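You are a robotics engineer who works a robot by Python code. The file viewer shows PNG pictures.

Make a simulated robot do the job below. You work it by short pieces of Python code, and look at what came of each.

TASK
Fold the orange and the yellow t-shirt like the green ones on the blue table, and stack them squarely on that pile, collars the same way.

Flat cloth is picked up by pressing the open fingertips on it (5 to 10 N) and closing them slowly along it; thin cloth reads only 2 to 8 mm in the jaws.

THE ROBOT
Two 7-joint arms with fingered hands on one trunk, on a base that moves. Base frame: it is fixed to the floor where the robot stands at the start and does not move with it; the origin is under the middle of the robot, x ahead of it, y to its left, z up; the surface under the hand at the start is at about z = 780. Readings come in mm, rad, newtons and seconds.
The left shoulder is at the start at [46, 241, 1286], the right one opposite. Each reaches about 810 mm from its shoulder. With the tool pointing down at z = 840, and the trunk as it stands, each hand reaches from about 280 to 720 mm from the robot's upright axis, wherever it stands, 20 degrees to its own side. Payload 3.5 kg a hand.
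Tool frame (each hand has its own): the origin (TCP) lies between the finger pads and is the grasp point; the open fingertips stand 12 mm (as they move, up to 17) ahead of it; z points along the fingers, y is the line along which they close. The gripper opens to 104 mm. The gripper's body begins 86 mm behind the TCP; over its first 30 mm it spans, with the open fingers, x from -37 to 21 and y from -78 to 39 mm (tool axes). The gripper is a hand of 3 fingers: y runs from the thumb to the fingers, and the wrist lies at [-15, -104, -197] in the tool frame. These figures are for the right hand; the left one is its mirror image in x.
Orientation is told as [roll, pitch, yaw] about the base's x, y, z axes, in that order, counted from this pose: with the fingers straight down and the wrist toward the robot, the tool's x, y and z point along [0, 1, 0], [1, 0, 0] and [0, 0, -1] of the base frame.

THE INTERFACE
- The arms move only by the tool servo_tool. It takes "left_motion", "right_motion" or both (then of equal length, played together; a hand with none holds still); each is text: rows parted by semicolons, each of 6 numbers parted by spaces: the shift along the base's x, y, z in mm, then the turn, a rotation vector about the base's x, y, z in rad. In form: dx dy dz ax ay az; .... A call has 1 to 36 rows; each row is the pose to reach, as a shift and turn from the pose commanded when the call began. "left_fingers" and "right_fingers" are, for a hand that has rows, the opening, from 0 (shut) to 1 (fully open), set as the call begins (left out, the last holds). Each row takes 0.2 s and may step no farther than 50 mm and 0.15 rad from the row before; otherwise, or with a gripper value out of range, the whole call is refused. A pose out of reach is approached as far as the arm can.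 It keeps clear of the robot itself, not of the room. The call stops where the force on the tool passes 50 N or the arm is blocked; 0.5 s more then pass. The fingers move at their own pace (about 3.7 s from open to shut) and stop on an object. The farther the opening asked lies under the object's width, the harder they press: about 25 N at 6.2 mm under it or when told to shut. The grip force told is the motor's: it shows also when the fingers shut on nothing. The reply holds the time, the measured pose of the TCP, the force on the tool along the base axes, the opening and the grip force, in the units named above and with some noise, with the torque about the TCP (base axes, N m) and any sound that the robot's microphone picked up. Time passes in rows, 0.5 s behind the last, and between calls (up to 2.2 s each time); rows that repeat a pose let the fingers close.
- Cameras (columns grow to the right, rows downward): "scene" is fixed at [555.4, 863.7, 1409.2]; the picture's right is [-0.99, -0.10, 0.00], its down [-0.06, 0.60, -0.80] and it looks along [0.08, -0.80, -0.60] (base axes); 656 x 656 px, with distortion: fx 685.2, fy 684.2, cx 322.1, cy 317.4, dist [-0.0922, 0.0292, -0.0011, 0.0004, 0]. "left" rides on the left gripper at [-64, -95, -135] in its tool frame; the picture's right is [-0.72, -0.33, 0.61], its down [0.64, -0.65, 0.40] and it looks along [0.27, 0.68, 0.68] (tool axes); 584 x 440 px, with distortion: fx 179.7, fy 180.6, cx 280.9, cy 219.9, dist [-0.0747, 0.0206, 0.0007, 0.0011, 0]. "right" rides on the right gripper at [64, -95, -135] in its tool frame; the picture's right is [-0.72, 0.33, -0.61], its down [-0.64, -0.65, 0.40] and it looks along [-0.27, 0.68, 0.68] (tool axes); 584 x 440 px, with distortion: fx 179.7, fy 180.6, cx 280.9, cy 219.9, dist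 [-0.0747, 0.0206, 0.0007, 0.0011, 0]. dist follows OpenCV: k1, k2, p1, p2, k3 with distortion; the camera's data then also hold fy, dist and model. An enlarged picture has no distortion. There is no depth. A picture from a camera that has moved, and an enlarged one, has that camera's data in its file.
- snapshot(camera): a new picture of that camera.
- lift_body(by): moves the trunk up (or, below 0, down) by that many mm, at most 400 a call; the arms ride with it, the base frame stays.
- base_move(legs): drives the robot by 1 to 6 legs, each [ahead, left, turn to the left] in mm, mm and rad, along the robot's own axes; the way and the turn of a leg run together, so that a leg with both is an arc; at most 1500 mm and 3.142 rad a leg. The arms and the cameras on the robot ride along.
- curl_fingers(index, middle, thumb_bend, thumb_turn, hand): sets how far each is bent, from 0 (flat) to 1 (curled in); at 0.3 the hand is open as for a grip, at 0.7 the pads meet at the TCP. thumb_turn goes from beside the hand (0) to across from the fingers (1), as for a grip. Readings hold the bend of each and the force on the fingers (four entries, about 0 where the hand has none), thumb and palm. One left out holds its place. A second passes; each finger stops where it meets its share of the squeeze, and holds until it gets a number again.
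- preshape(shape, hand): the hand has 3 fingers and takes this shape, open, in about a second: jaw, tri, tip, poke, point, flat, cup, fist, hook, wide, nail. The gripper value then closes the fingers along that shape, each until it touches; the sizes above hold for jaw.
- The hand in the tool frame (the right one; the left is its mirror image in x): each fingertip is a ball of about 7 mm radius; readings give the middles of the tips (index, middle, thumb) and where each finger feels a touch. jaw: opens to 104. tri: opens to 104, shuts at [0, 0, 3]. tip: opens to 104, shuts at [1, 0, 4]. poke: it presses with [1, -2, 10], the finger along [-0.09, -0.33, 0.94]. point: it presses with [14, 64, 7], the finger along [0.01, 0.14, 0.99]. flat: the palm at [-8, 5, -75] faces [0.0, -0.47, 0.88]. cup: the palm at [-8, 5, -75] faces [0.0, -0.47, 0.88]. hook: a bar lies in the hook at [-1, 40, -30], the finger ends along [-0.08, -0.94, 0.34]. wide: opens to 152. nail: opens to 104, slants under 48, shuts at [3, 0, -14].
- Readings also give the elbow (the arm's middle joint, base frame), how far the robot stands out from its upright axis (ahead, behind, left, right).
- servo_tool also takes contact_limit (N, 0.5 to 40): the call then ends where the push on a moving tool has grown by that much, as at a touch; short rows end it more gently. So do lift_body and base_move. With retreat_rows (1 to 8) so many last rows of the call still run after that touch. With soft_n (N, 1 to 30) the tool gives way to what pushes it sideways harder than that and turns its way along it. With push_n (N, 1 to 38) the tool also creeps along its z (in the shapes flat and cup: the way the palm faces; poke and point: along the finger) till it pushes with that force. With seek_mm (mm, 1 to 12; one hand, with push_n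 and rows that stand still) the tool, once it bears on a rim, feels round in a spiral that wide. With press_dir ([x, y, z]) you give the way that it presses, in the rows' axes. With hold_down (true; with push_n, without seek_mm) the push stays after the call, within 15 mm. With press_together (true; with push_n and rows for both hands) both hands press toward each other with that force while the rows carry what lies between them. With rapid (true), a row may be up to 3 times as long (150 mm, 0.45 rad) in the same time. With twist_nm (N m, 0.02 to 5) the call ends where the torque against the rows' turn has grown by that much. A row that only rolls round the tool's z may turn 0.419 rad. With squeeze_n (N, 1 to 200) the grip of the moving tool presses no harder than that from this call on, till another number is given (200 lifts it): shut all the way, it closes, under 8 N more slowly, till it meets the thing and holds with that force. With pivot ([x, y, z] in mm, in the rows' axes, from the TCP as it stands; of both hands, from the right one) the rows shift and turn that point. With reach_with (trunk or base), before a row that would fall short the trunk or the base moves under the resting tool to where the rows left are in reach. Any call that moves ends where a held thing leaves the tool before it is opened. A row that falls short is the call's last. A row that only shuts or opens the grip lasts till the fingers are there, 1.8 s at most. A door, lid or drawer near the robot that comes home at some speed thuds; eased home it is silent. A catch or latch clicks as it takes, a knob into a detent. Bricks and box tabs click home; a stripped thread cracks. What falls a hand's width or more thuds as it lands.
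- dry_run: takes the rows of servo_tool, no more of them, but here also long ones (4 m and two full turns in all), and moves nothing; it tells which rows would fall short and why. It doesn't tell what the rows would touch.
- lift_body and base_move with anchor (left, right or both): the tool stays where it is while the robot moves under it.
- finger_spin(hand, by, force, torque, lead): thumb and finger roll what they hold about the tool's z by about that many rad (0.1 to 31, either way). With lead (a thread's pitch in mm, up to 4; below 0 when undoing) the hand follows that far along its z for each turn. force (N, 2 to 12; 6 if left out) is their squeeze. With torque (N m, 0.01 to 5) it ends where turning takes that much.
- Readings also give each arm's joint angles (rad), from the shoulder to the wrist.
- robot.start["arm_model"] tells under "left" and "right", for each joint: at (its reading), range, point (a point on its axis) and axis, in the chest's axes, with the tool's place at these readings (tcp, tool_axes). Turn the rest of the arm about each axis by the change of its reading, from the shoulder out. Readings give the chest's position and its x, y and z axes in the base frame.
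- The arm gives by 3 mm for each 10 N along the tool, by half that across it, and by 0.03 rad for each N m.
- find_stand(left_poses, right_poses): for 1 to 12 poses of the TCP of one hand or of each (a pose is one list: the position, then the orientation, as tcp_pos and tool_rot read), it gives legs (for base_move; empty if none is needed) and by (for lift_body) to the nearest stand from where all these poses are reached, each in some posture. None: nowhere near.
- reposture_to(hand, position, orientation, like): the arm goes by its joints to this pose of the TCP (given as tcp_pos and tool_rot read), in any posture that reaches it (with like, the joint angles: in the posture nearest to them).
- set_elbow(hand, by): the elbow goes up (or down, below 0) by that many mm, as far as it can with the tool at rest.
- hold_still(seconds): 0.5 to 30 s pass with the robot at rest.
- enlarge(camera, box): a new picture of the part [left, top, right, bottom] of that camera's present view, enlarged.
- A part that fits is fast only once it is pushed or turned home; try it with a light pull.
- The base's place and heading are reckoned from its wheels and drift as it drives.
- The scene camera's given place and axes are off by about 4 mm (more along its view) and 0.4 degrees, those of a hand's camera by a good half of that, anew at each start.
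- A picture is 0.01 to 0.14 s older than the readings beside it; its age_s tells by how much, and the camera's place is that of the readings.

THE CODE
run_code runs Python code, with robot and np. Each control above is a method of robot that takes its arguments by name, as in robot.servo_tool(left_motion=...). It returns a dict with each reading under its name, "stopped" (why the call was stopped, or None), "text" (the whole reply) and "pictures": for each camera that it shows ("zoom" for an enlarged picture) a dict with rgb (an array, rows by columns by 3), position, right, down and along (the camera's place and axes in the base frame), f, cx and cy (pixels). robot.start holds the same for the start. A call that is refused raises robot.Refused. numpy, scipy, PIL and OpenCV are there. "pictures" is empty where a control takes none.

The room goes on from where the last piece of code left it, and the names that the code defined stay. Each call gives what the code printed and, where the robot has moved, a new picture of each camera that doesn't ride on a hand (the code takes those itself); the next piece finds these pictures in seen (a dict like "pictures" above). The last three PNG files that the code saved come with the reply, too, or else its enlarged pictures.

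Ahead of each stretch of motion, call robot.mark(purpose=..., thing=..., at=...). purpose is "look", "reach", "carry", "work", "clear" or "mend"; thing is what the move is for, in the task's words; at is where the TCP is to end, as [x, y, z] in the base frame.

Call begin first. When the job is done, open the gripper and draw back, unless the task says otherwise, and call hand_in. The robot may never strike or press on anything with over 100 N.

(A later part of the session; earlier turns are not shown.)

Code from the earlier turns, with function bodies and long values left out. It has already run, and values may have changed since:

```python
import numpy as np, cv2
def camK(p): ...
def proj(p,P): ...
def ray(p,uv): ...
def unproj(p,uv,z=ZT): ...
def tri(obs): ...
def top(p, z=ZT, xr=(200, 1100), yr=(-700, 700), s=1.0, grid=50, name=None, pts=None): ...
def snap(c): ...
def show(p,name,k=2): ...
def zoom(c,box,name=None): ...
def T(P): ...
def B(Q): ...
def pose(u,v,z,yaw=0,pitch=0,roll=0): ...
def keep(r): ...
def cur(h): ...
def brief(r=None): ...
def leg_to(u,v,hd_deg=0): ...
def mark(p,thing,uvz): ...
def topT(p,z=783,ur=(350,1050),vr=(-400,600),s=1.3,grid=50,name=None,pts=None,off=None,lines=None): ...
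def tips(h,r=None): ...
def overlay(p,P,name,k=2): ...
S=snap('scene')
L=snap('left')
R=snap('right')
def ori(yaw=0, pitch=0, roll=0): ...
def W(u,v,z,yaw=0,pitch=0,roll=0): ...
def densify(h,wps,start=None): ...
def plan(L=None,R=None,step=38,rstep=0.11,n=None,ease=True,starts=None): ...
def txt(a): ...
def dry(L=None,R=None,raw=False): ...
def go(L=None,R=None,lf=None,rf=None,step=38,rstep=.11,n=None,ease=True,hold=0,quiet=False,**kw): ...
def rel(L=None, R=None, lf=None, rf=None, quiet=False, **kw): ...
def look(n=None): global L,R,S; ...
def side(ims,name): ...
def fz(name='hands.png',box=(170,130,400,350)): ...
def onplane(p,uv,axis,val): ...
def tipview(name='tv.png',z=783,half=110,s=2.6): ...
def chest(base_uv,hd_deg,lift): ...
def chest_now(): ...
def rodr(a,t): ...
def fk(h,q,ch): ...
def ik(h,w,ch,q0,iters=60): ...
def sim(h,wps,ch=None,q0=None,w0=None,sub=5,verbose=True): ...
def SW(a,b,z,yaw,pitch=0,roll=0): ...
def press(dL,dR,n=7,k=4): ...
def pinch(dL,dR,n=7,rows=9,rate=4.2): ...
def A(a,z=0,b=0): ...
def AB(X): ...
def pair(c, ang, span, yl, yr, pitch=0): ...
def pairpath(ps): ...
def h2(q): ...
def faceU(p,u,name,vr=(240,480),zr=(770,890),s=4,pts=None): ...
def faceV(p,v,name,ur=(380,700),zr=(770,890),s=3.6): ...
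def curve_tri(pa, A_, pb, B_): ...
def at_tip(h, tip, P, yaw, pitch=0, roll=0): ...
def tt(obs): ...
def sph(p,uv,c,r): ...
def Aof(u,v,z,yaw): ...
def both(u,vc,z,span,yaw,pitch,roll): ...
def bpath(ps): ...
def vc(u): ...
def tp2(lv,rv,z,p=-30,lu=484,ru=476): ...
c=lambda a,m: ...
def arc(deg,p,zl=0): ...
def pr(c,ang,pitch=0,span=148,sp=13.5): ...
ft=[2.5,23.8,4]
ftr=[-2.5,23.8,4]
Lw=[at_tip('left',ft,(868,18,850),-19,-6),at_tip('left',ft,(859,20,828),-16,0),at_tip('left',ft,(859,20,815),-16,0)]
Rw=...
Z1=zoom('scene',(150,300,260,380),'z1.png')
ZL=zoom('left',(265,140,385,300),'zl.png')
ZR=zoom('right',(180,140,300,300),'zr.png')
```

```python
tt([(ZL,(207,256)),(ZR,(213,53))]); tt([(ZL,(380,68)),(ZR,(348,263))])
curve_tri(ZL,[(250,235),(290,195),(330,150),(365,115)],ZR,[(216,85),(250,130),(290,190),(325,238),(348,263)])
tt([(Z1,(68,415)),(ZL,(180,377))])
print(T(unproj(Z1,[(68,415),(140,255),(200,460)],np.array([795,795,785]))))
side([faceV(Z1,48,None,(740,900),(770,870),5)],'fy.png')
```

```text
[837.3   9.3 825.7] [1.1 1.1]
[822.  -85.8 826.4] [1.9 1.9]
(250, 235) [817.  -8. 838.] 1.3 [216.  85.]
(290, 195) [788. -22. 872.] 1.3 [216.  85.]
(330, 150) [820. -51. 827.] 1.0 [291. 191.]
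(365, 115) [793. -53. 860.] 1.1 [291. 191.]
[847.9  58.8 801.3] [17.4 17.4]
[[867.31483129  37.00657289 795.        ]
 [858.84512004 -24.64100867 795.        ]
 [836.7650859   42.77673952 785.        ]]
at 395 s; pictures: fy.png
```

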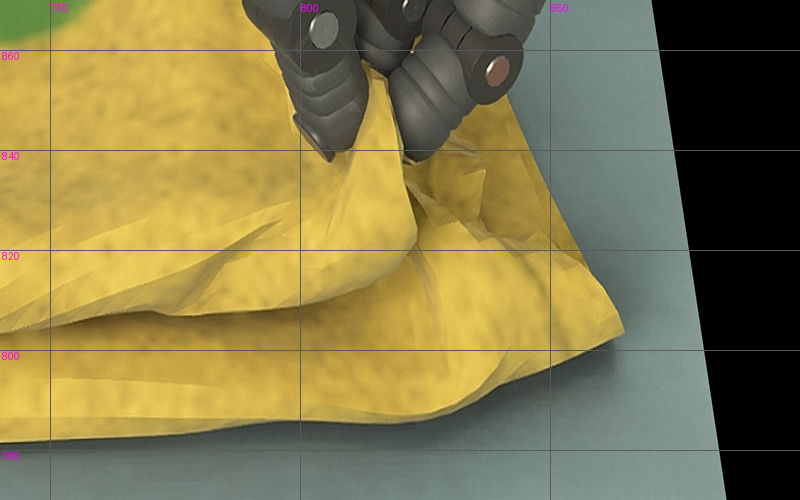

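```python
mark('mend','folded yellow t-shirt',(840,22,840))
go([W(822.5,27,806,-16,0)],[W(815.5,-106,806,11,0)],step=12,quiet=True)
go([W(838,22.5,807,-16,0)],[W(831.5,-103,807,11,0)],lf=.33,rf=.33,n=7,ease=False,quiet=True)
go([W(841,22,820,-16,-2),W(838,24,850,-17,-6)],[W(834,-103,820,11,-2),W(832,-104,850,12,-6)],step=14,hold=1)
look(); topT(L,805,(700,920),(-160,100),3.3,name='tl.png'); topT(R,800,(700,920),(-160,100),3.3,name='tr.png'); ZS=zoom('scene',(110,230,330,400),'zs.png')
```

```text
t 400.2 stopped: None
  left uvz [838.   24.1 850.1] rpy [ -0.3  -6.2 -16.9] F [0.7, -0.1, -0.3] w 35.9 gf 0.0 ff [0.0, 0.0, 0.0, 0.0, 0.1, 0.0] elb [ 566.  286. 1132.]
     q [1.691, 0.344, -1.913, 1.335, 0.871, -0.752, 1.182] tips [[-6.2, 23.8, 3.7], [11.2, 25.1, 4.5], [0.2, -24.9, 3.7]]
  right uvz [ 831.9 -103.7  849.9] rpy [ 0.2 -6.3 12.1] F [0.0, -0.2, -0.2] w 35.4 gf 0.1 ff [0.1, 0.1, 0.1, 0.0, 0.1, 0.0] elb [ 511. -339. 1032.]
     q [1.274, 0.325, -1.227, 1.319, 0.604, -1.038, 0.771] tips [[6.3, 25.0, 4.1], [-11.7, 23.9, 4.1], [-0.2, -26.0, 3.5]]
  base uv [181.8 -12.4] hdg -2.69 chest [ 239.  -15. 1159.] pitch 9.7 travel [-253.0, 501.0]
  > left joints allow a turn about the tool's z of: [0.349, -1.396]
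  > right joints allow a turn about the tool's z of: [1.396, -1.222]
at 400 s; pictures: scene, tl.png, tr.png, zs.png
```

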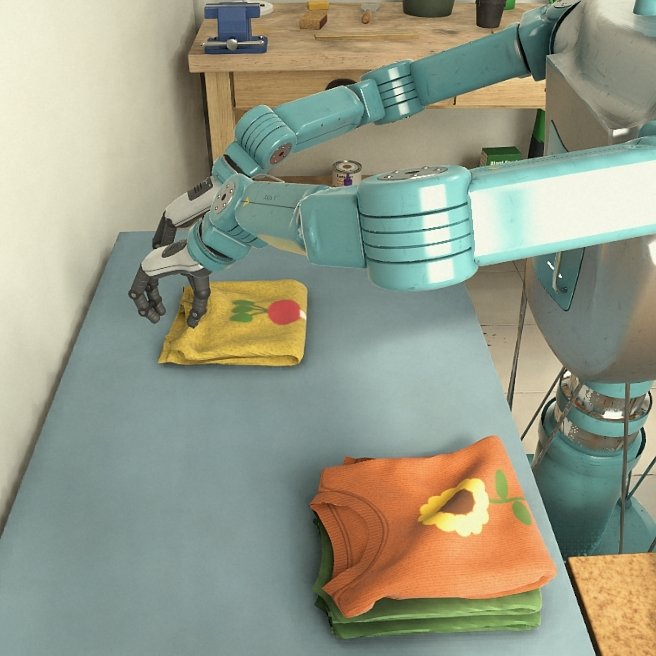

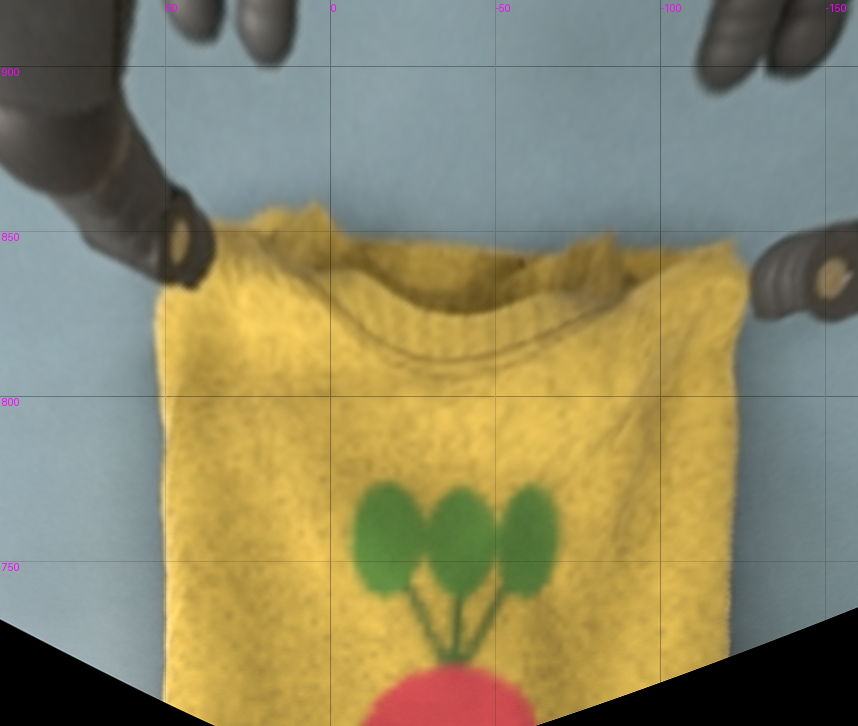

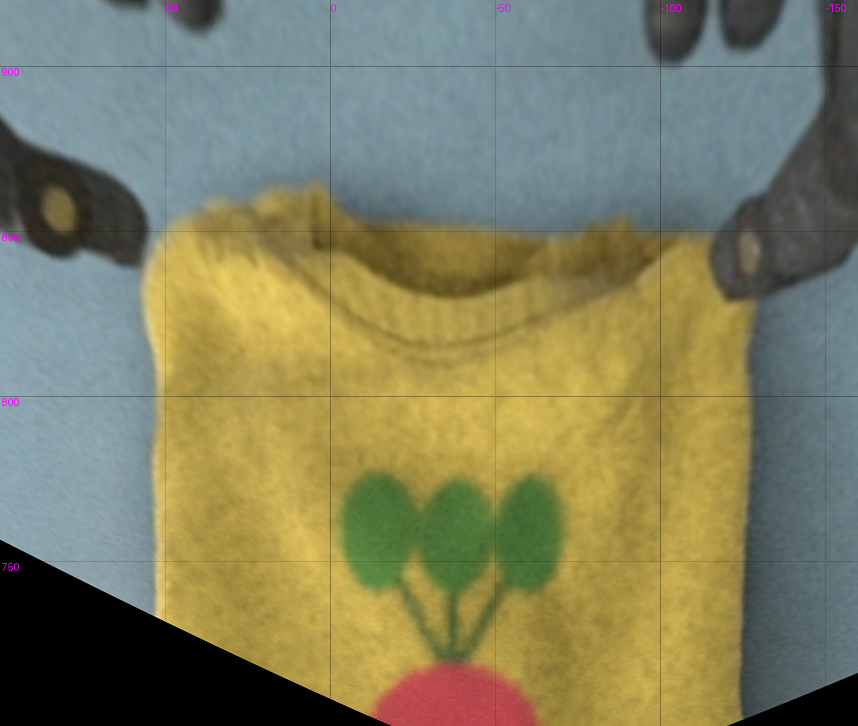

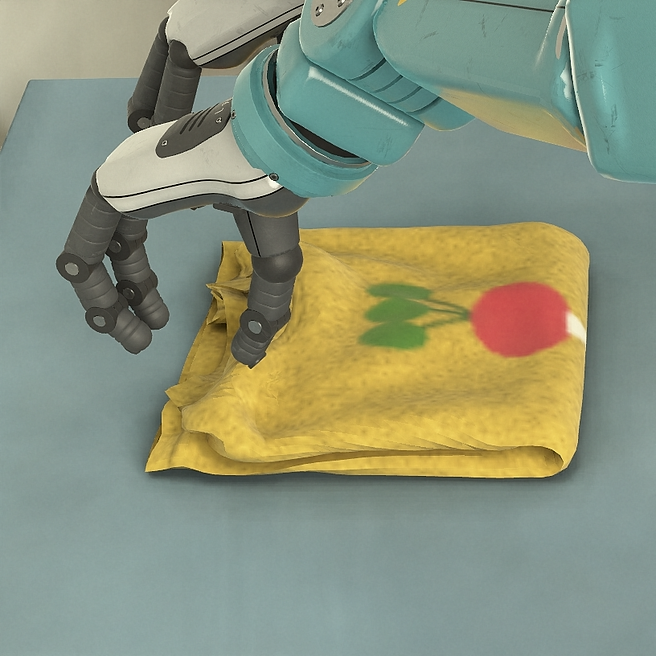

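```python
mark('mend','folded yellow t-shirt',(745,18,803))
Lw=[W(790,21,852,-20,-3),W(746,18,838,-22,0),W(745,18,820,-22,0)]
Rw=[W(787,-98,852,16,-3),W(742,-94,838,18,0),W(741,-94,820,18,0)]
dry(Lw,Rw)
go(Lw,Rw,step=24,quiet=True)
press([0,0,-17],[0,0,-17],n=4)
brief()
```

```text
every row is in reach
pressed [0.7, -0.1, 3.9] [0.6, -1.1, 4.5] [745.7  16.9 801.3] [741.4 -93.8 801.4] None
t 404.5 stopped: None
  left uvz [745.7  16.9 801.3] rpy [  0.2  -0.2 -22. ] F [0.7, -0.1, 3.9] w 34.7 gf 0.0 ff [0.0, 0.0, 0.0, 0.1, 0.0, 0.0] elb [ 560.  304. 1118.]
     q [1.646, 0.403, -1.974, 1.614, 0.752, -0.845, 1.319] tips [[-6.2, 23.8, 3.7], [11.6, 23.5, 4.0], [0.2, -24.9, 3.7]]
  right uvz [741.4 -93.8 801.4] rpy [-0.  -0.1 17.9] F [0.6, -1.1, 4.5] w 35.5 gf 0.0 ff [0.1, 0.0, 0.0, 0.0, 0.1, 0.0] elb [ 484. -368. 1004.]
     q [1.152, 0.428, -1.285, 1.602, 0.585, -1.131, 0.824] tips [[7.6, 23.5, 3.5], [-9.9, 23.5, 4.8], [0.5, -24.6, 3.1]]
  base uv [181.8 -12.4] hdg -2.69 chest [ 238.  -15. 1159.] pitch 9.6 travel [-253.0, 501.0]
  > left joints allow a turn about the tool's z of: [0.524, -1.396]
  > right joints allow a turn about the tool's z of: [1.396, -1.571]
at 405 s; pictures: scene
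```

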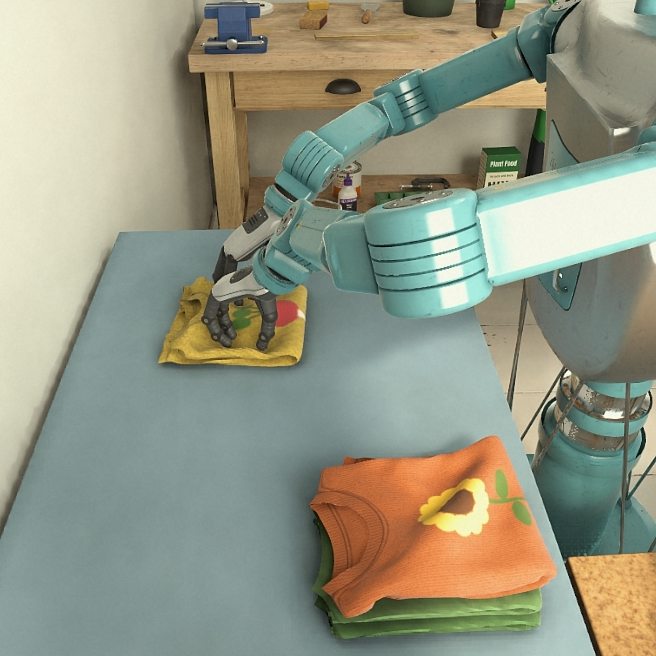

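```python
mark('carry','folded yellow t-shirt',(440,25,801))
rows=[[-x,0.02*x,0] for x in (4,12,22,34,46,56,60)]
rel(rows,rows,push_n=4)
look(); ZS=zoom('scene',(150,230,370,400),'zs.png'); side([faceV(ZS,50,None,(580,860),(770,870),3.2)],'fy.png')
```

```text
t 406.6 stopped: None
  left uvz [686.   18.4 801.2] rpy [  0.2  -0.3 -21.9] F [2.3, -0.1, 3.4] w 33.2 gf 0.0 ff [0.1, 0.0, 0.1, 0.0, 0.1, 0.0] elb [ 552.  324. 1109.]
     q [1.609, 0.473, -1.955, 1.868, 0.606, -1.009, 1.468] tips [[-6.2, 23.8, 3.7], [11.6, 23.5, 4.0], [0.2, -24.9, 3.7]]
  right uvz [682.  -92.1 801.5] rpy [-0.  -0.2 17.9] F [1.8, -0.4, 4.1] w 33.2 gf 0.0 ff [0.0, 0.1, 0.1, 0.1, 0.0, 0.0] elb [ 463. -389.  991.]
     q [1.07, 0.51, -1.293, 1.862, 0.482, -1.25, 0.948] tips [[6.0, 23.9, 4.2], [-11.7, 24.0, 3.9], [0.5, -24.6, 3.1]]
  base uv [181.8 -12.4] hdg -2.69 chest [ 239.  -15. 1159.] pitch 9.6 travel [-253.0, 501.0]
  > left joints allow a turn about the tool's z of: [0.698, -1.396]
  > right joints allow a turn about the tool's z of: [1.396, -2.443]
at 407 s; pictures: scene, zs.png, fy.png
```

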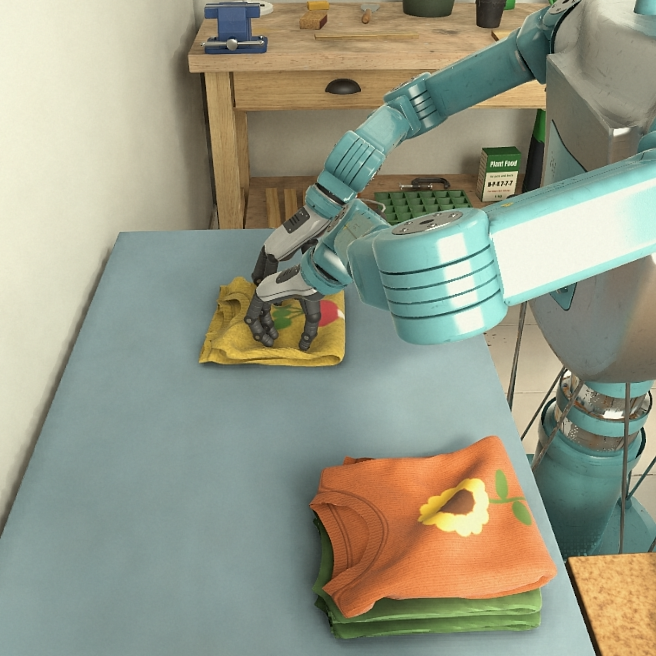

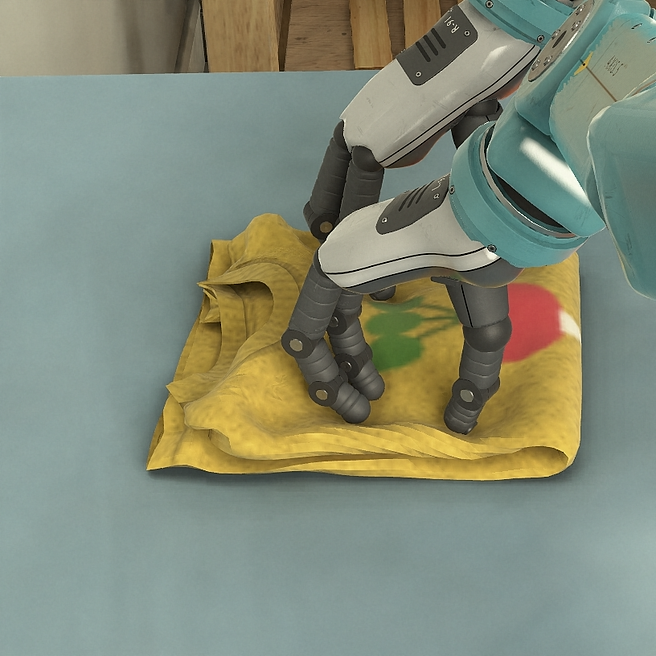

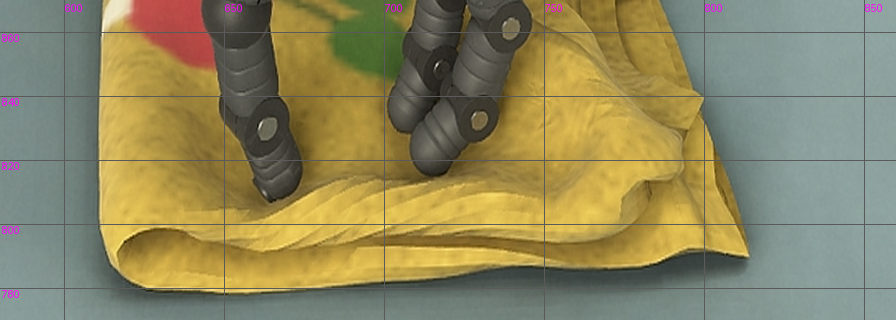

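```python
rows=[[-x,0.02*x,0] for x in (6,18,33,49,65,81,97,109,115)]
rel(rows,rows,push_n=4,quiet=True)
r=keep(robot.base_move(legs=[[-128,0,0]])); brief(r)
look(); show(L,'l.png',2); topT(S,800,(320,620),(-180,130),2.6,name='top.png')
```

```text
t 410.8 stopped: None
  left uvz [442.8  27.8 800. ] rpy [  0.1  -0.1 -21.9] F [-0.8, -0.5, 4.0] w 22.3 gf 0.5 ff [0.0, 0.0, 0.0, 0.0, 0.0, 0.0] elb [ 414.  341. 1076.]
     q [1.485, 0.506, -1.962, 2.25, 0.398, -1.349, 1.672] tips [[-6.8, 15.1, 3.1], [10.9, 17.0, 3.2], [0.3, -18.6, 2.9]]
  right uvz [438.6 -82.6 800.8] rpy [ 0.   0.  18.2] F [-0.7, 0.4, 3.8] w 24.5 gf 0.9 ff [0.1, 0.0, 0.0, 0.1, 0.0, 0.0] elb [ 296. -403.  962.]
     q [0.901, 0.592, -1.353, 2.264, 0.274, -1.487, 1.124] tips [[5.3, 14.9, 3.9], [-11.3, 17.6, 4.5], [0.8, -20.6, 2.6]]
  base uv [55.3 -9.5] hdg -2.63 chest [ 111.   -8. 1159.] pitch 9.6 travel [-253.0, 501.0]
at 411 s; pictures: scene, l.png, top.png
```

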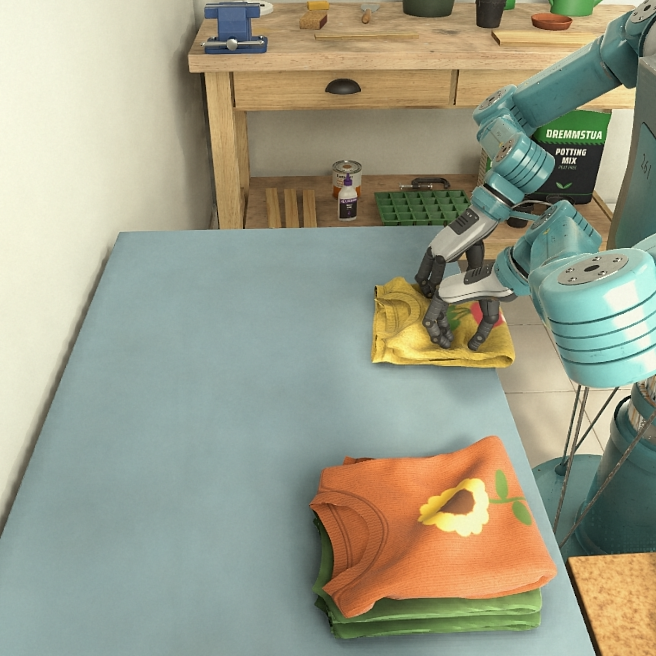

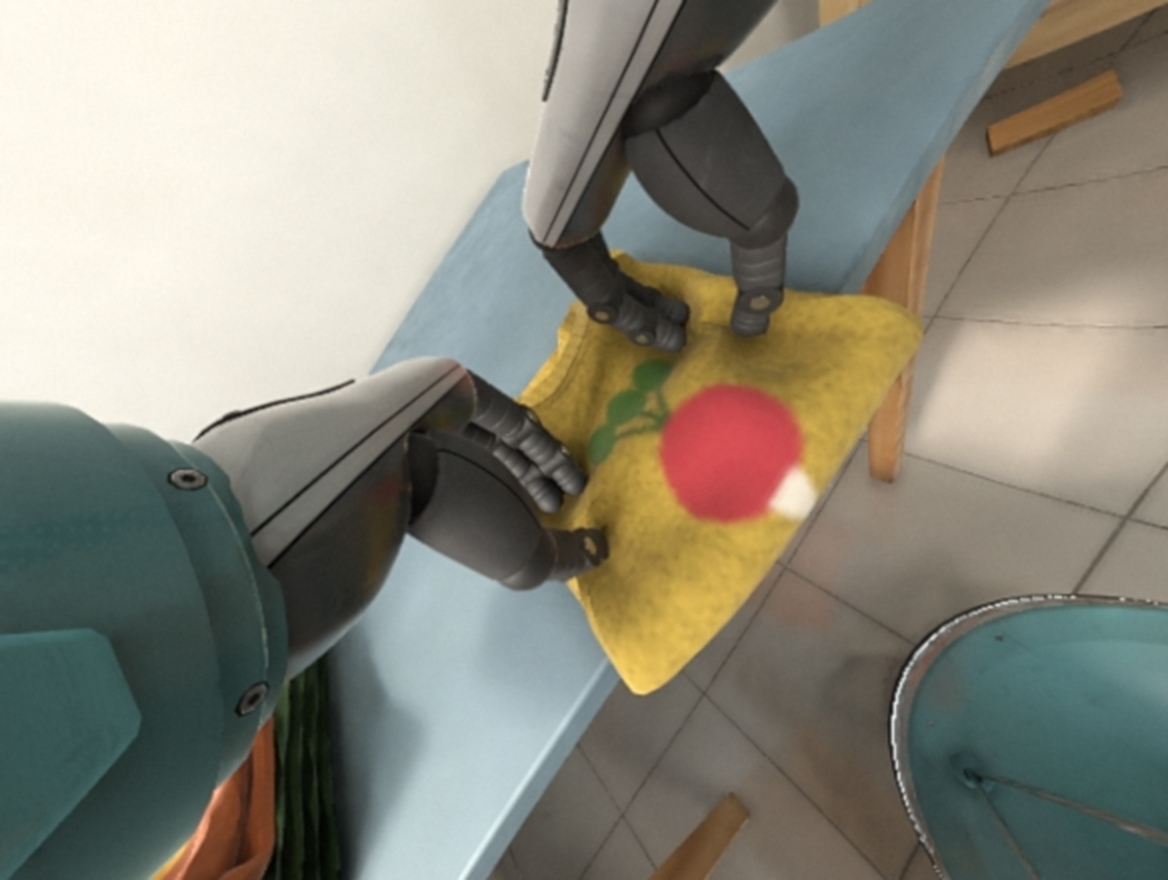

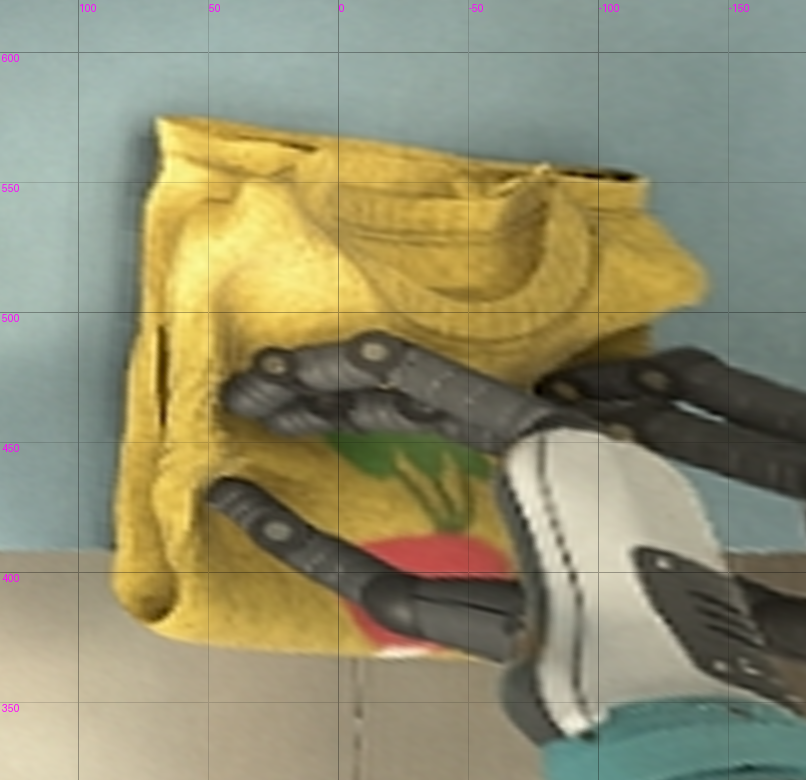

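```python
rows=[[-3,0,0],[-8,0,0],[-12,0,0],[-12,0,3],[-12,0,14],[-13,0,32],[-14,0,45]]
rel(rows,rows,quiet=True)
mark('reach','fold of the folded yellow t-shirt',(385,38,798))
r=keep(robot.base_move(legs=[leg_to(-75,-15,-2.5)])); brief(r)
look(); topT(L,800,(330,600),(-160,110),3,name='tl.png'); topT(R,800,(330,600),(-160,110),3,name='tr.png'); ZS=zoom('scene',(360,250,550,390),'zs.png')
print(T(L['position']),T(R['position']))
```

```text
t 415.4 stopped: None
  left uvz [302.4  22.7 844.9] rpy [  0.2   0.  -21.8] F [0.5, 0.2, -0.1] w 34.7 gf 0.0 ff [0.0, 0.0, 0.1, 0.0, 0.0, 0.0] elb [ 291.  337. 1099.]
     q [1.56, 0.511, -1.892, 2.368, 0.513, -1.449, 1.677] tips [[-5.2, 24.6, 3.1], [11.2, 23.5, 4.5], [0.4, -25.3, 2.6]]
  right uvz [297.8 -87.9 845.5] rpy [-0.1  0.1 18.1] F [0.1, -0.1, -0.1] w 30.8 gf 0.0 ff [0.0, 0.0, 0.0, 0.0, 0.0, 0.1] elb [ 181. -404.  971.]
     q [0.946, 0.574, -1.293, 2.388, 0.356, -1.646, 1.133] tips [[6.1, 24.0, 4.2], [-11.1, 24.0, 3.9], [-0.2, -24.3, 2.9]]
  base uv [-73.9  -6.2] hdg -2.74 chest [ -16.  -14. 1160.] pitch 9.6 travel [-254.0, 500.0]
[ 1.90031512e+02 -5.23765760e-01  9.80000000e+02] [188.26393005 -56.91601392 980.4       ]
at 415 s; pictures: scene, tl.png, tr.png, zs.png
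```

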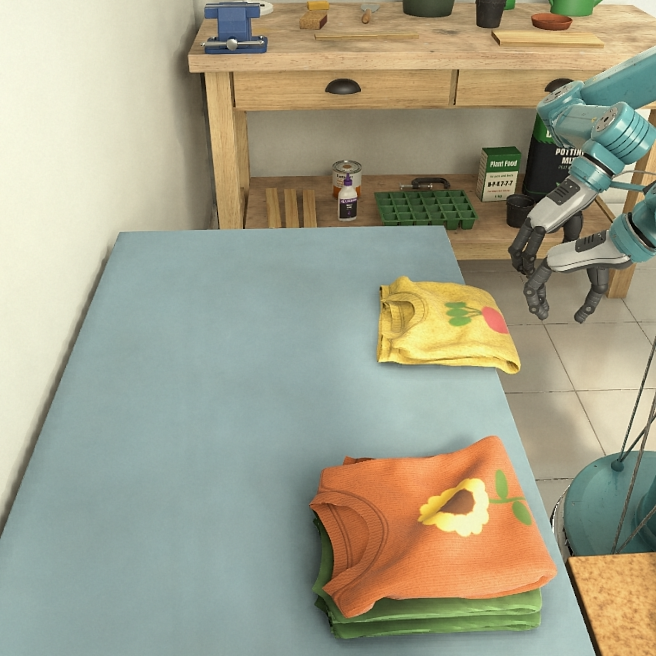

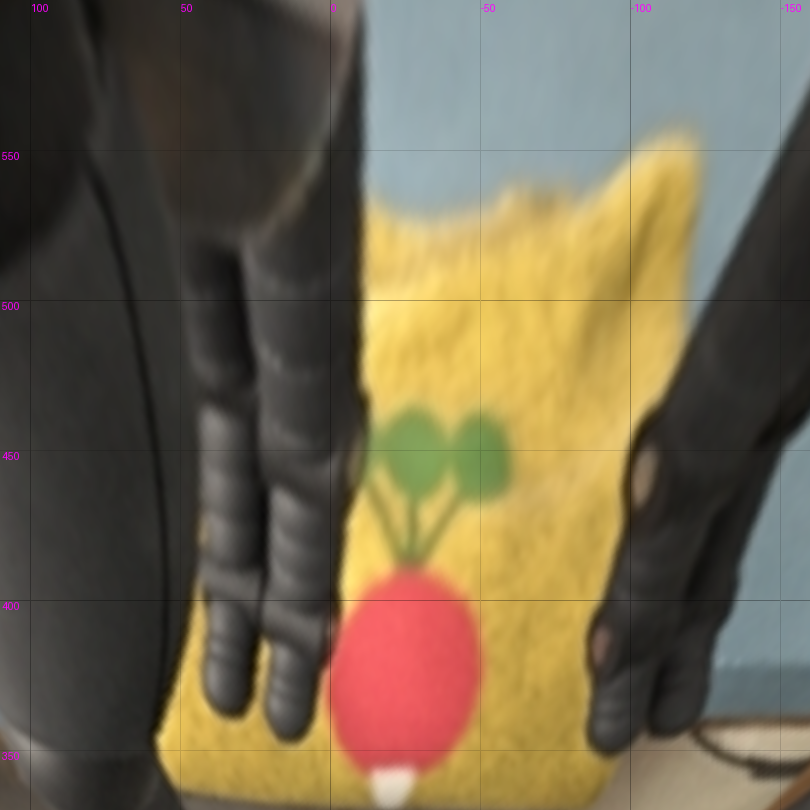

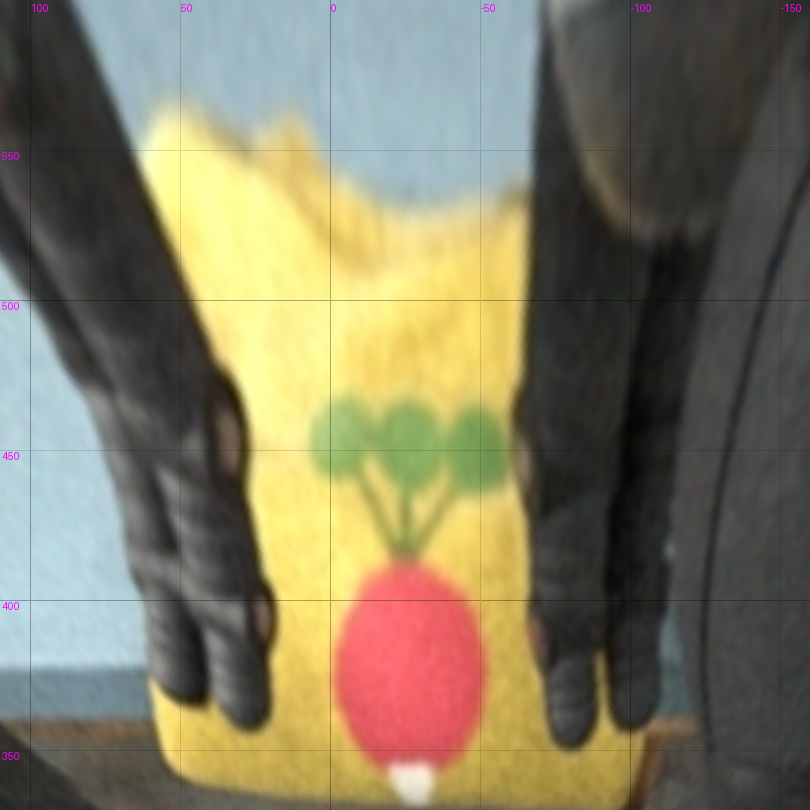

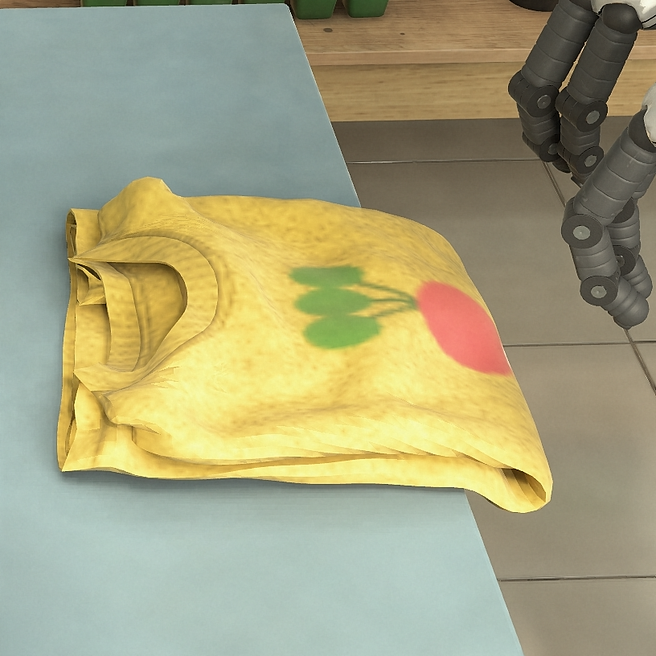

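```python
side([faceV(ZS,60,None,(330,600),(740,850),3.4)],'fy.png')
show(L,'l.png',2);show(R,'r.png',2)
Lw=[W(300,32,825,-20,-45),W(315,52,790,-20,-85),W(380,36,788,-20,-88)]
Rw=[W(296,-85,825,17,-45),W(312,-92,790,17,-85),W(377,-75,788,17,-88)]
sim('left',Lw);sim('right',Rw);dry(Lw,Rw)
```

```text
left [300.  32. 825.] err 0/0.00 worst 0 q [ 1.23  0.45 -2.36  2.26 -0.82 -1.84  1.95] elb [ 255.  327. 1002.] wr [105. 119. 891.]
left [315.  52. 790.] err 0/0.00 worst 0 q [ 0.81  0.39 -2.21  1.43 -1.56 -1.95  2.26] elb [178. 311. 916.] wr [127. 137. 703.]
left [380.  36. 788.] err 0/0.00 worst 0 q [ 0.85  0.3  -2.14  1.2  -1.48 -1.87  2.43] elb [192. 283. 918.] wr [197. 119. 691.]
right [296. -85. 825.] err 0/0.00 worst 0 q [ 0.57  0.73 -1.62  2.26 -1.07 -1.25  1.58] elb [  80. -438.  932.] wr [  96. -162.  891.]
right [312. -92. 790.] err 0/0.00 worst 0 q [ 0.5   0.47 -1.67  1.41 -1.93 -1.58  2.33] elb [  76. -371.  889.] wr [ 120. -166.  703.]
right [377. -75. 788.] err 0/0.00 worst 0 q [ 0.59  0.33 -1.63  1.16 -1.89 -1.56  2.48] elb [ 108. -330.  887.] wr [ 189. -148.  690.]
every row is in reach
at 415 s; pictures: scene, fy.png, l.png, r.png
```

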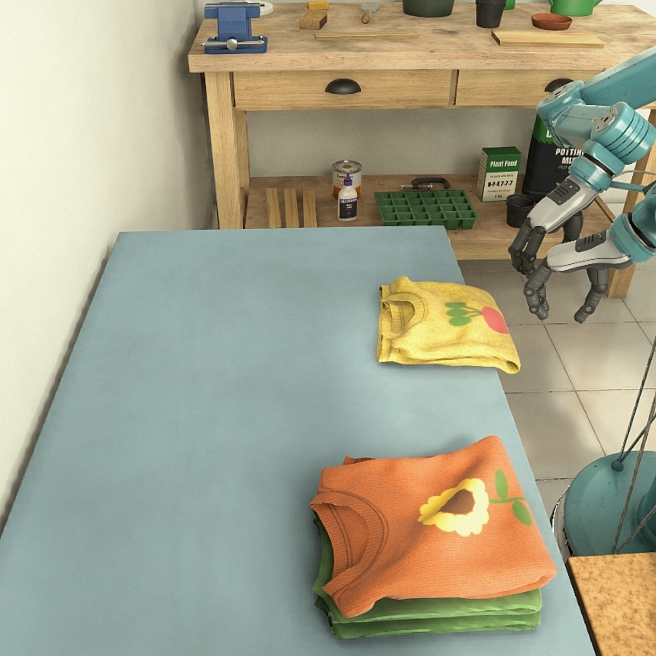

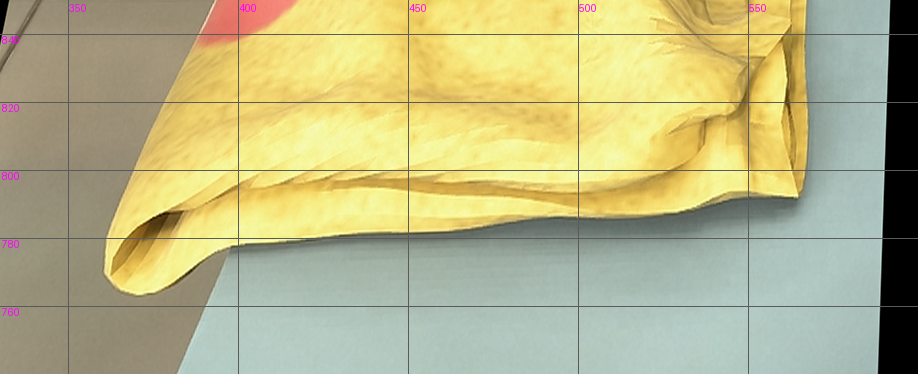

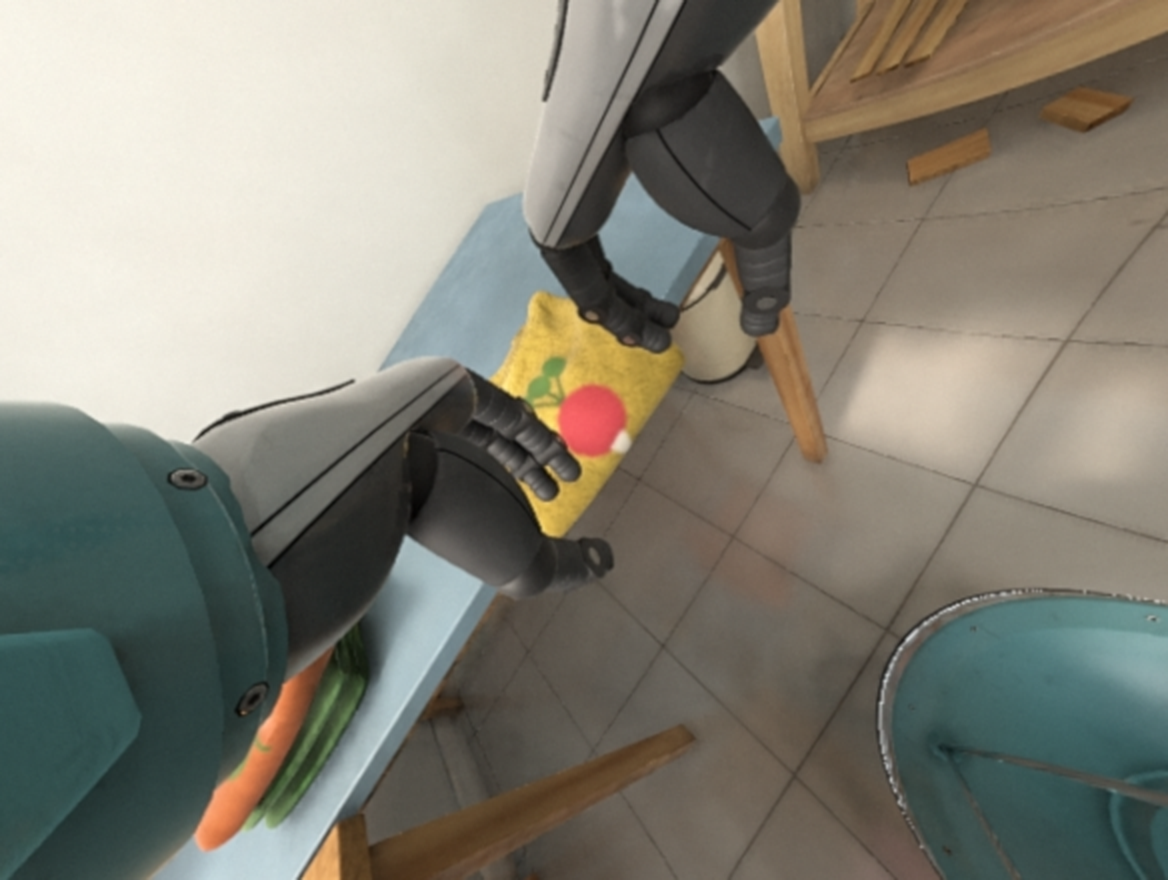

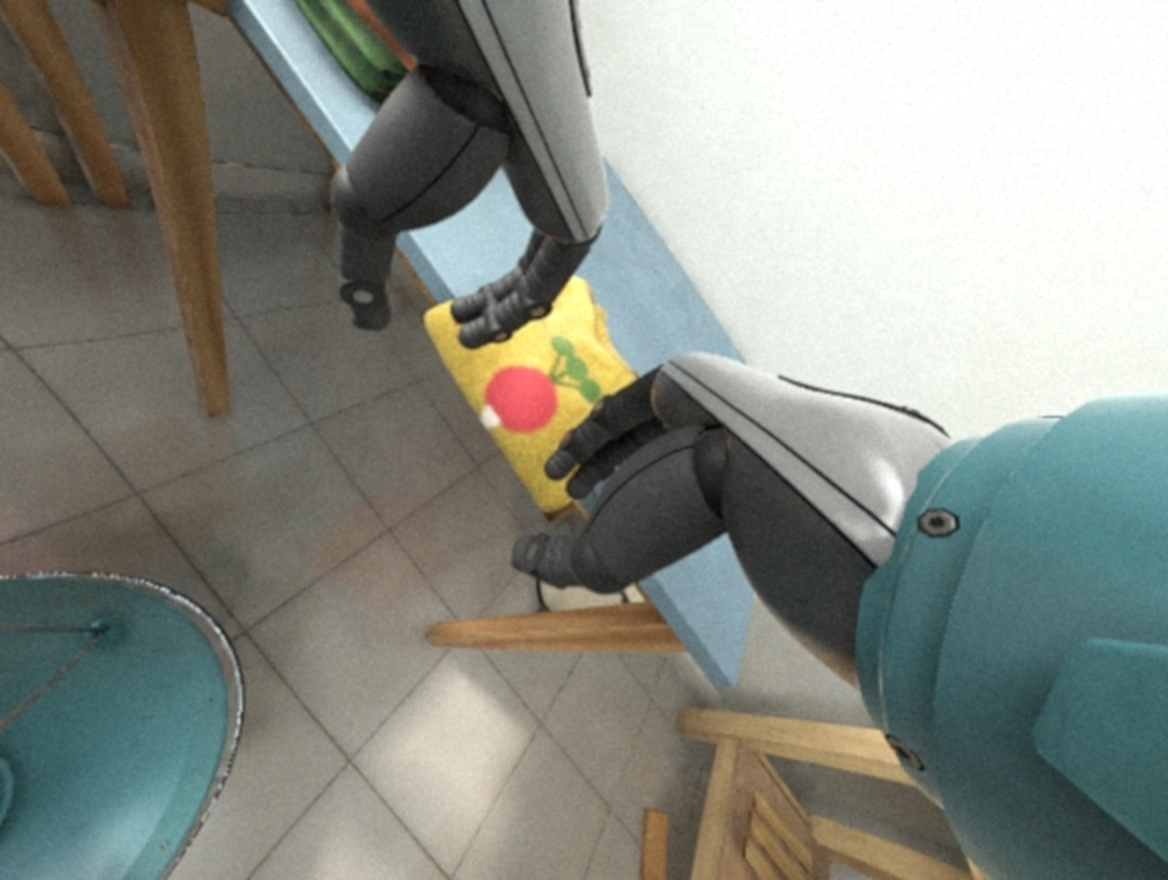

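```python
mark('reach','fold of the folded yellow t-shirt',(380,36,788))
Lw=[W(300,34,825,-20,-45),W(325,54,785,-20,-88)]
Rw=[W(296,-85,825,17,-45),W(322,-91,785,17,-88)]
go(Lw,Rw,lf=.6,rf=.6,hold=1)
print(T(tips('left')).round(1),T(tips('right')).round(1))
look(); show(L,'l.png',2);show(R,'r.png',2); ZS=zoom('scene',(430,250,620,420),'zs.png')
```

```text
t 419.3 stopped: None
  left uvz [324.8  54.1 785. ] rpy [ -3.4 -88.1 -16.8] F [1.4, 1.4, -0.2] w 60.5 gf 0.1 ff [0.0, 0.1, 0.0, 0.0, 0.0, 0.1] elb [135. 324. 896.]
     q [0.616, 0.438, -1.868, 1.316, -1.803, -1.775, 2.358] tips [[-6.5, 37.4, 3.6], [10.8, 37.7, 4.0], [-0.2, -38.6, 3.4]]
  right uvz [321.9 -90.6 784.8] rpy [  2.3 -88.2  14.7] F [1.3, 2.3, -0.4] w 63.6 gf 0.0 ff [0.0, 0.1, 0.1, 0.0, 0.0, 0.1] elb [  87. -354.  886.]
     q [0.532, 0.412, -1.707, 1.283, -1.922, -1.653, 2.396] tips [[6.1, 38.0, 3.5], [-11.2, 37.7, 4.2], [-0.2, -38.8, 3.2]]
  base uv [-74.4  -6.2] hdg -2.74 chest [ -16.  -14. 1160.] pitch 9.6 travel [-254.0, 500.0]
  > left joints allow a turn about the tool's z of: [3.84, -0.873]
  > right joints allow a turn about the tool's z of: [0.873, -1.745]
[[327.1  46.4 822.3]
 [333.5  62.5 822.5]
 [326.7  53.1 746.3]] [[324.6 -83.4 822.7]
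 [330.3 -99.8 822.3]
 [323.8 -90.2 745.9]]
at 419 s; pictures: scene, l.png, r.png, zs.png
```

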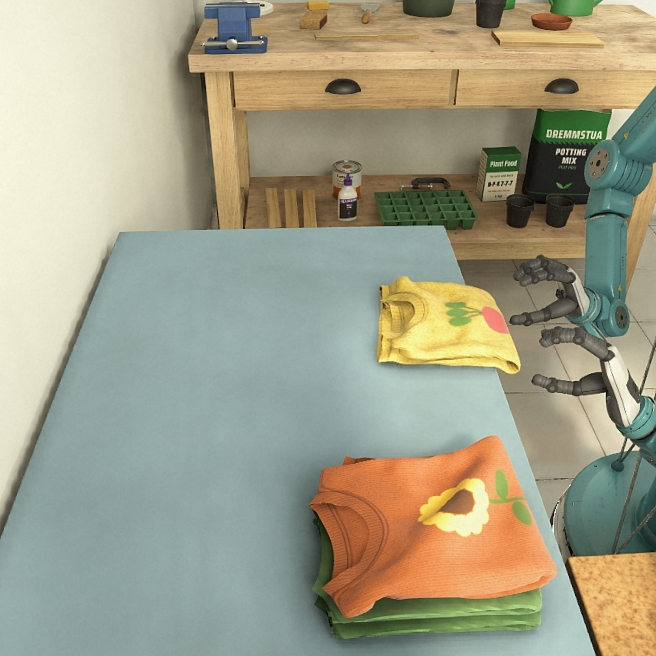

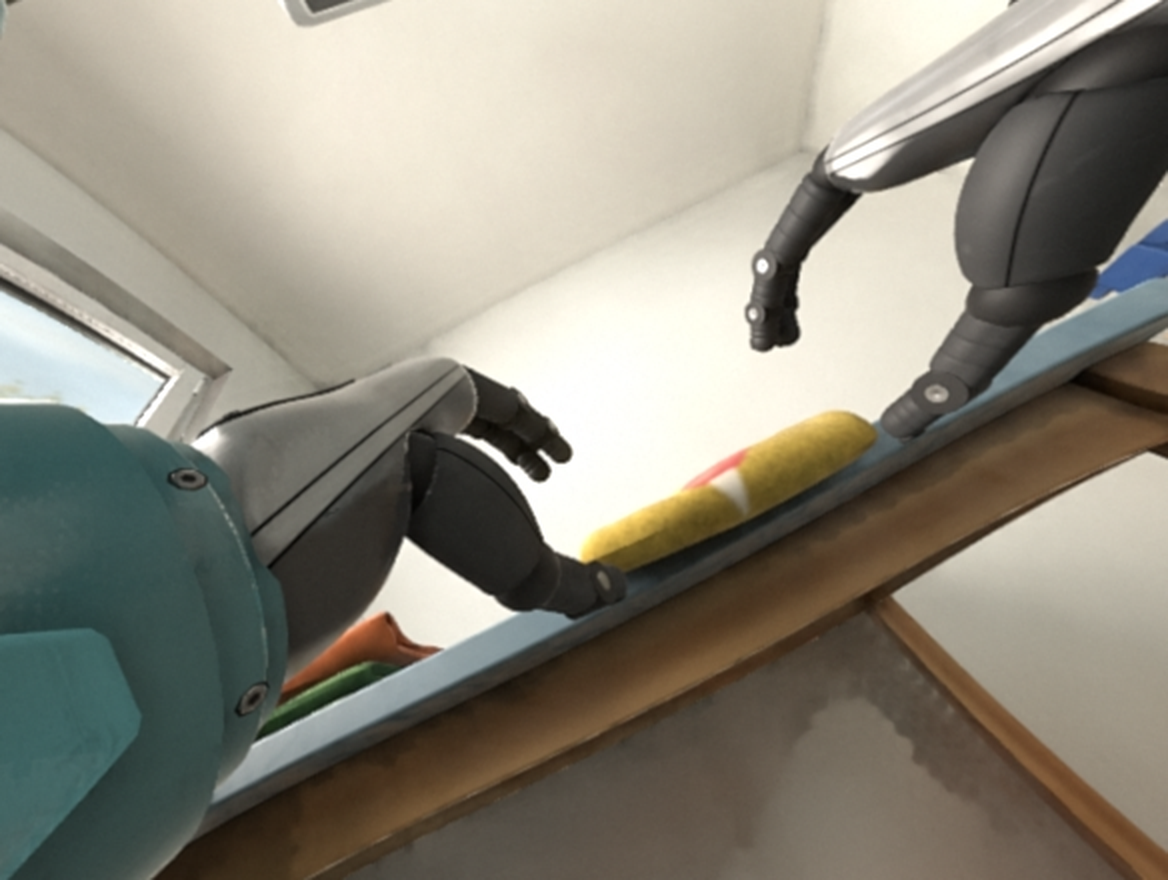

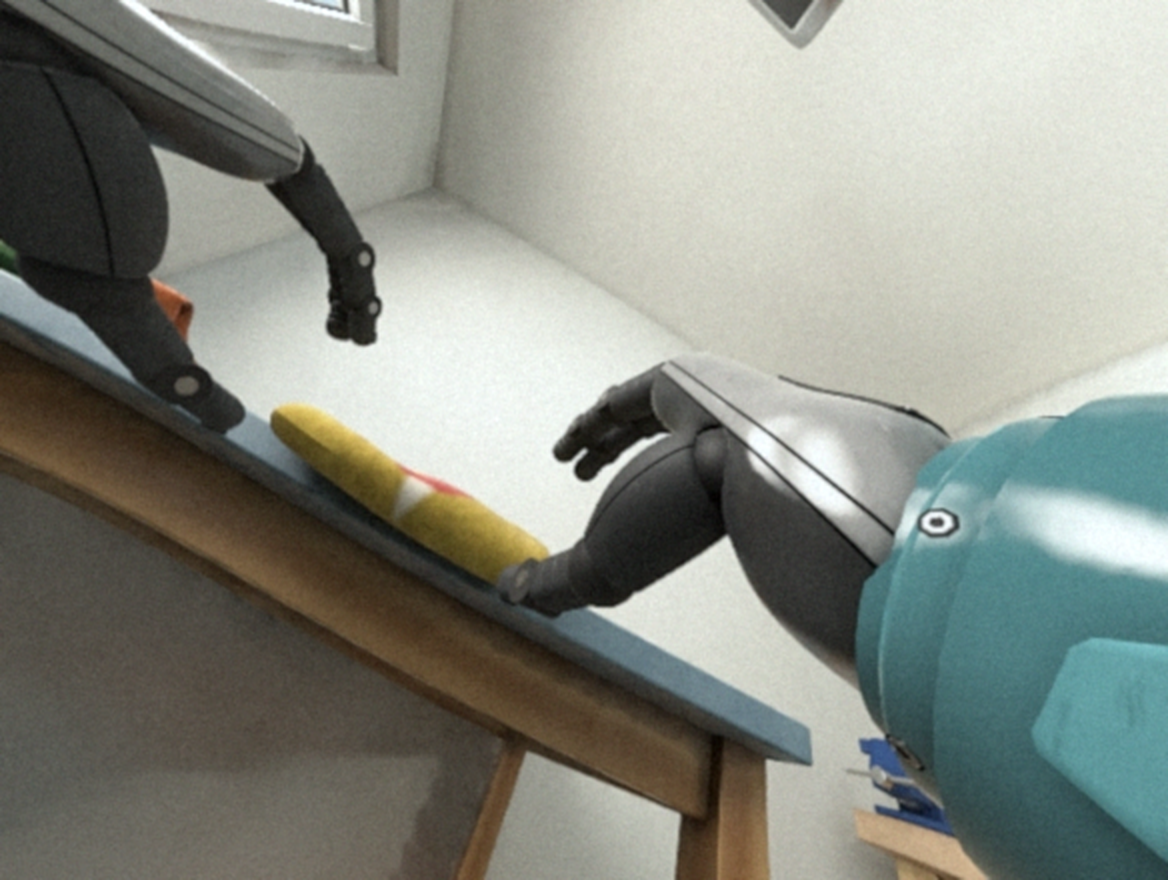

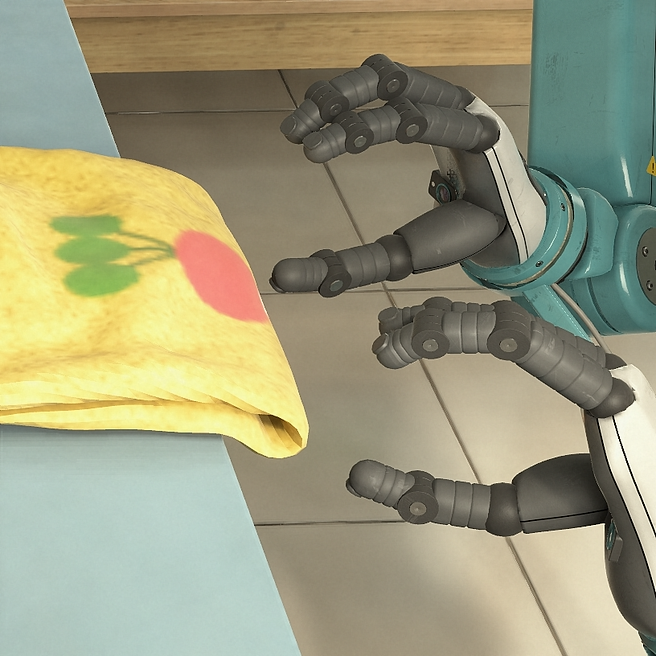

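```python
print(proj(ZS,tips('left')).round(0),proj(ZS,tips('right')).round(0))
print('table top edge (L)',T(unproj(L,[h2((400,660)),h2((500,622))],780)).round(0))
print('table top edge (R)',T(unproj(R,[h2((700,672)),h2((810,728)),h2((600,613))],780)).round(0))
print('white tip');tt([(L,h2((745,512))),(R,h2((395,518)))])
print('white/red');tt([(L,h2((735,465))),(R,h2((432,487)))])
faceU(L,365,'fl.png',vr=(-140,110),zr=(730,830),s=3.6);faceU(R,365,'fr.png',vr=(-140,110),zr=(730,830),s=3.6)
```

```text
[[400. 326.]
 [396. 350.]
 [370. 474.]] [[320. 149.]
 [297. 130.]
 [289. 274.]]
table top edge (L) [[376. 196. 780.]
 [393. 134. 780.]]
table top edge (R) [[ 404. -245.  780.]
 [ 402. -339.  780.]
 [ 394. -159.  780.]]
white tip
[367.4 -23.3 761. ] [0.2 0.2]
white/red
[355.1 -31.7 781.5] [0.4 0.4]
at 419 s; pictures: fl.png, fr.png
```

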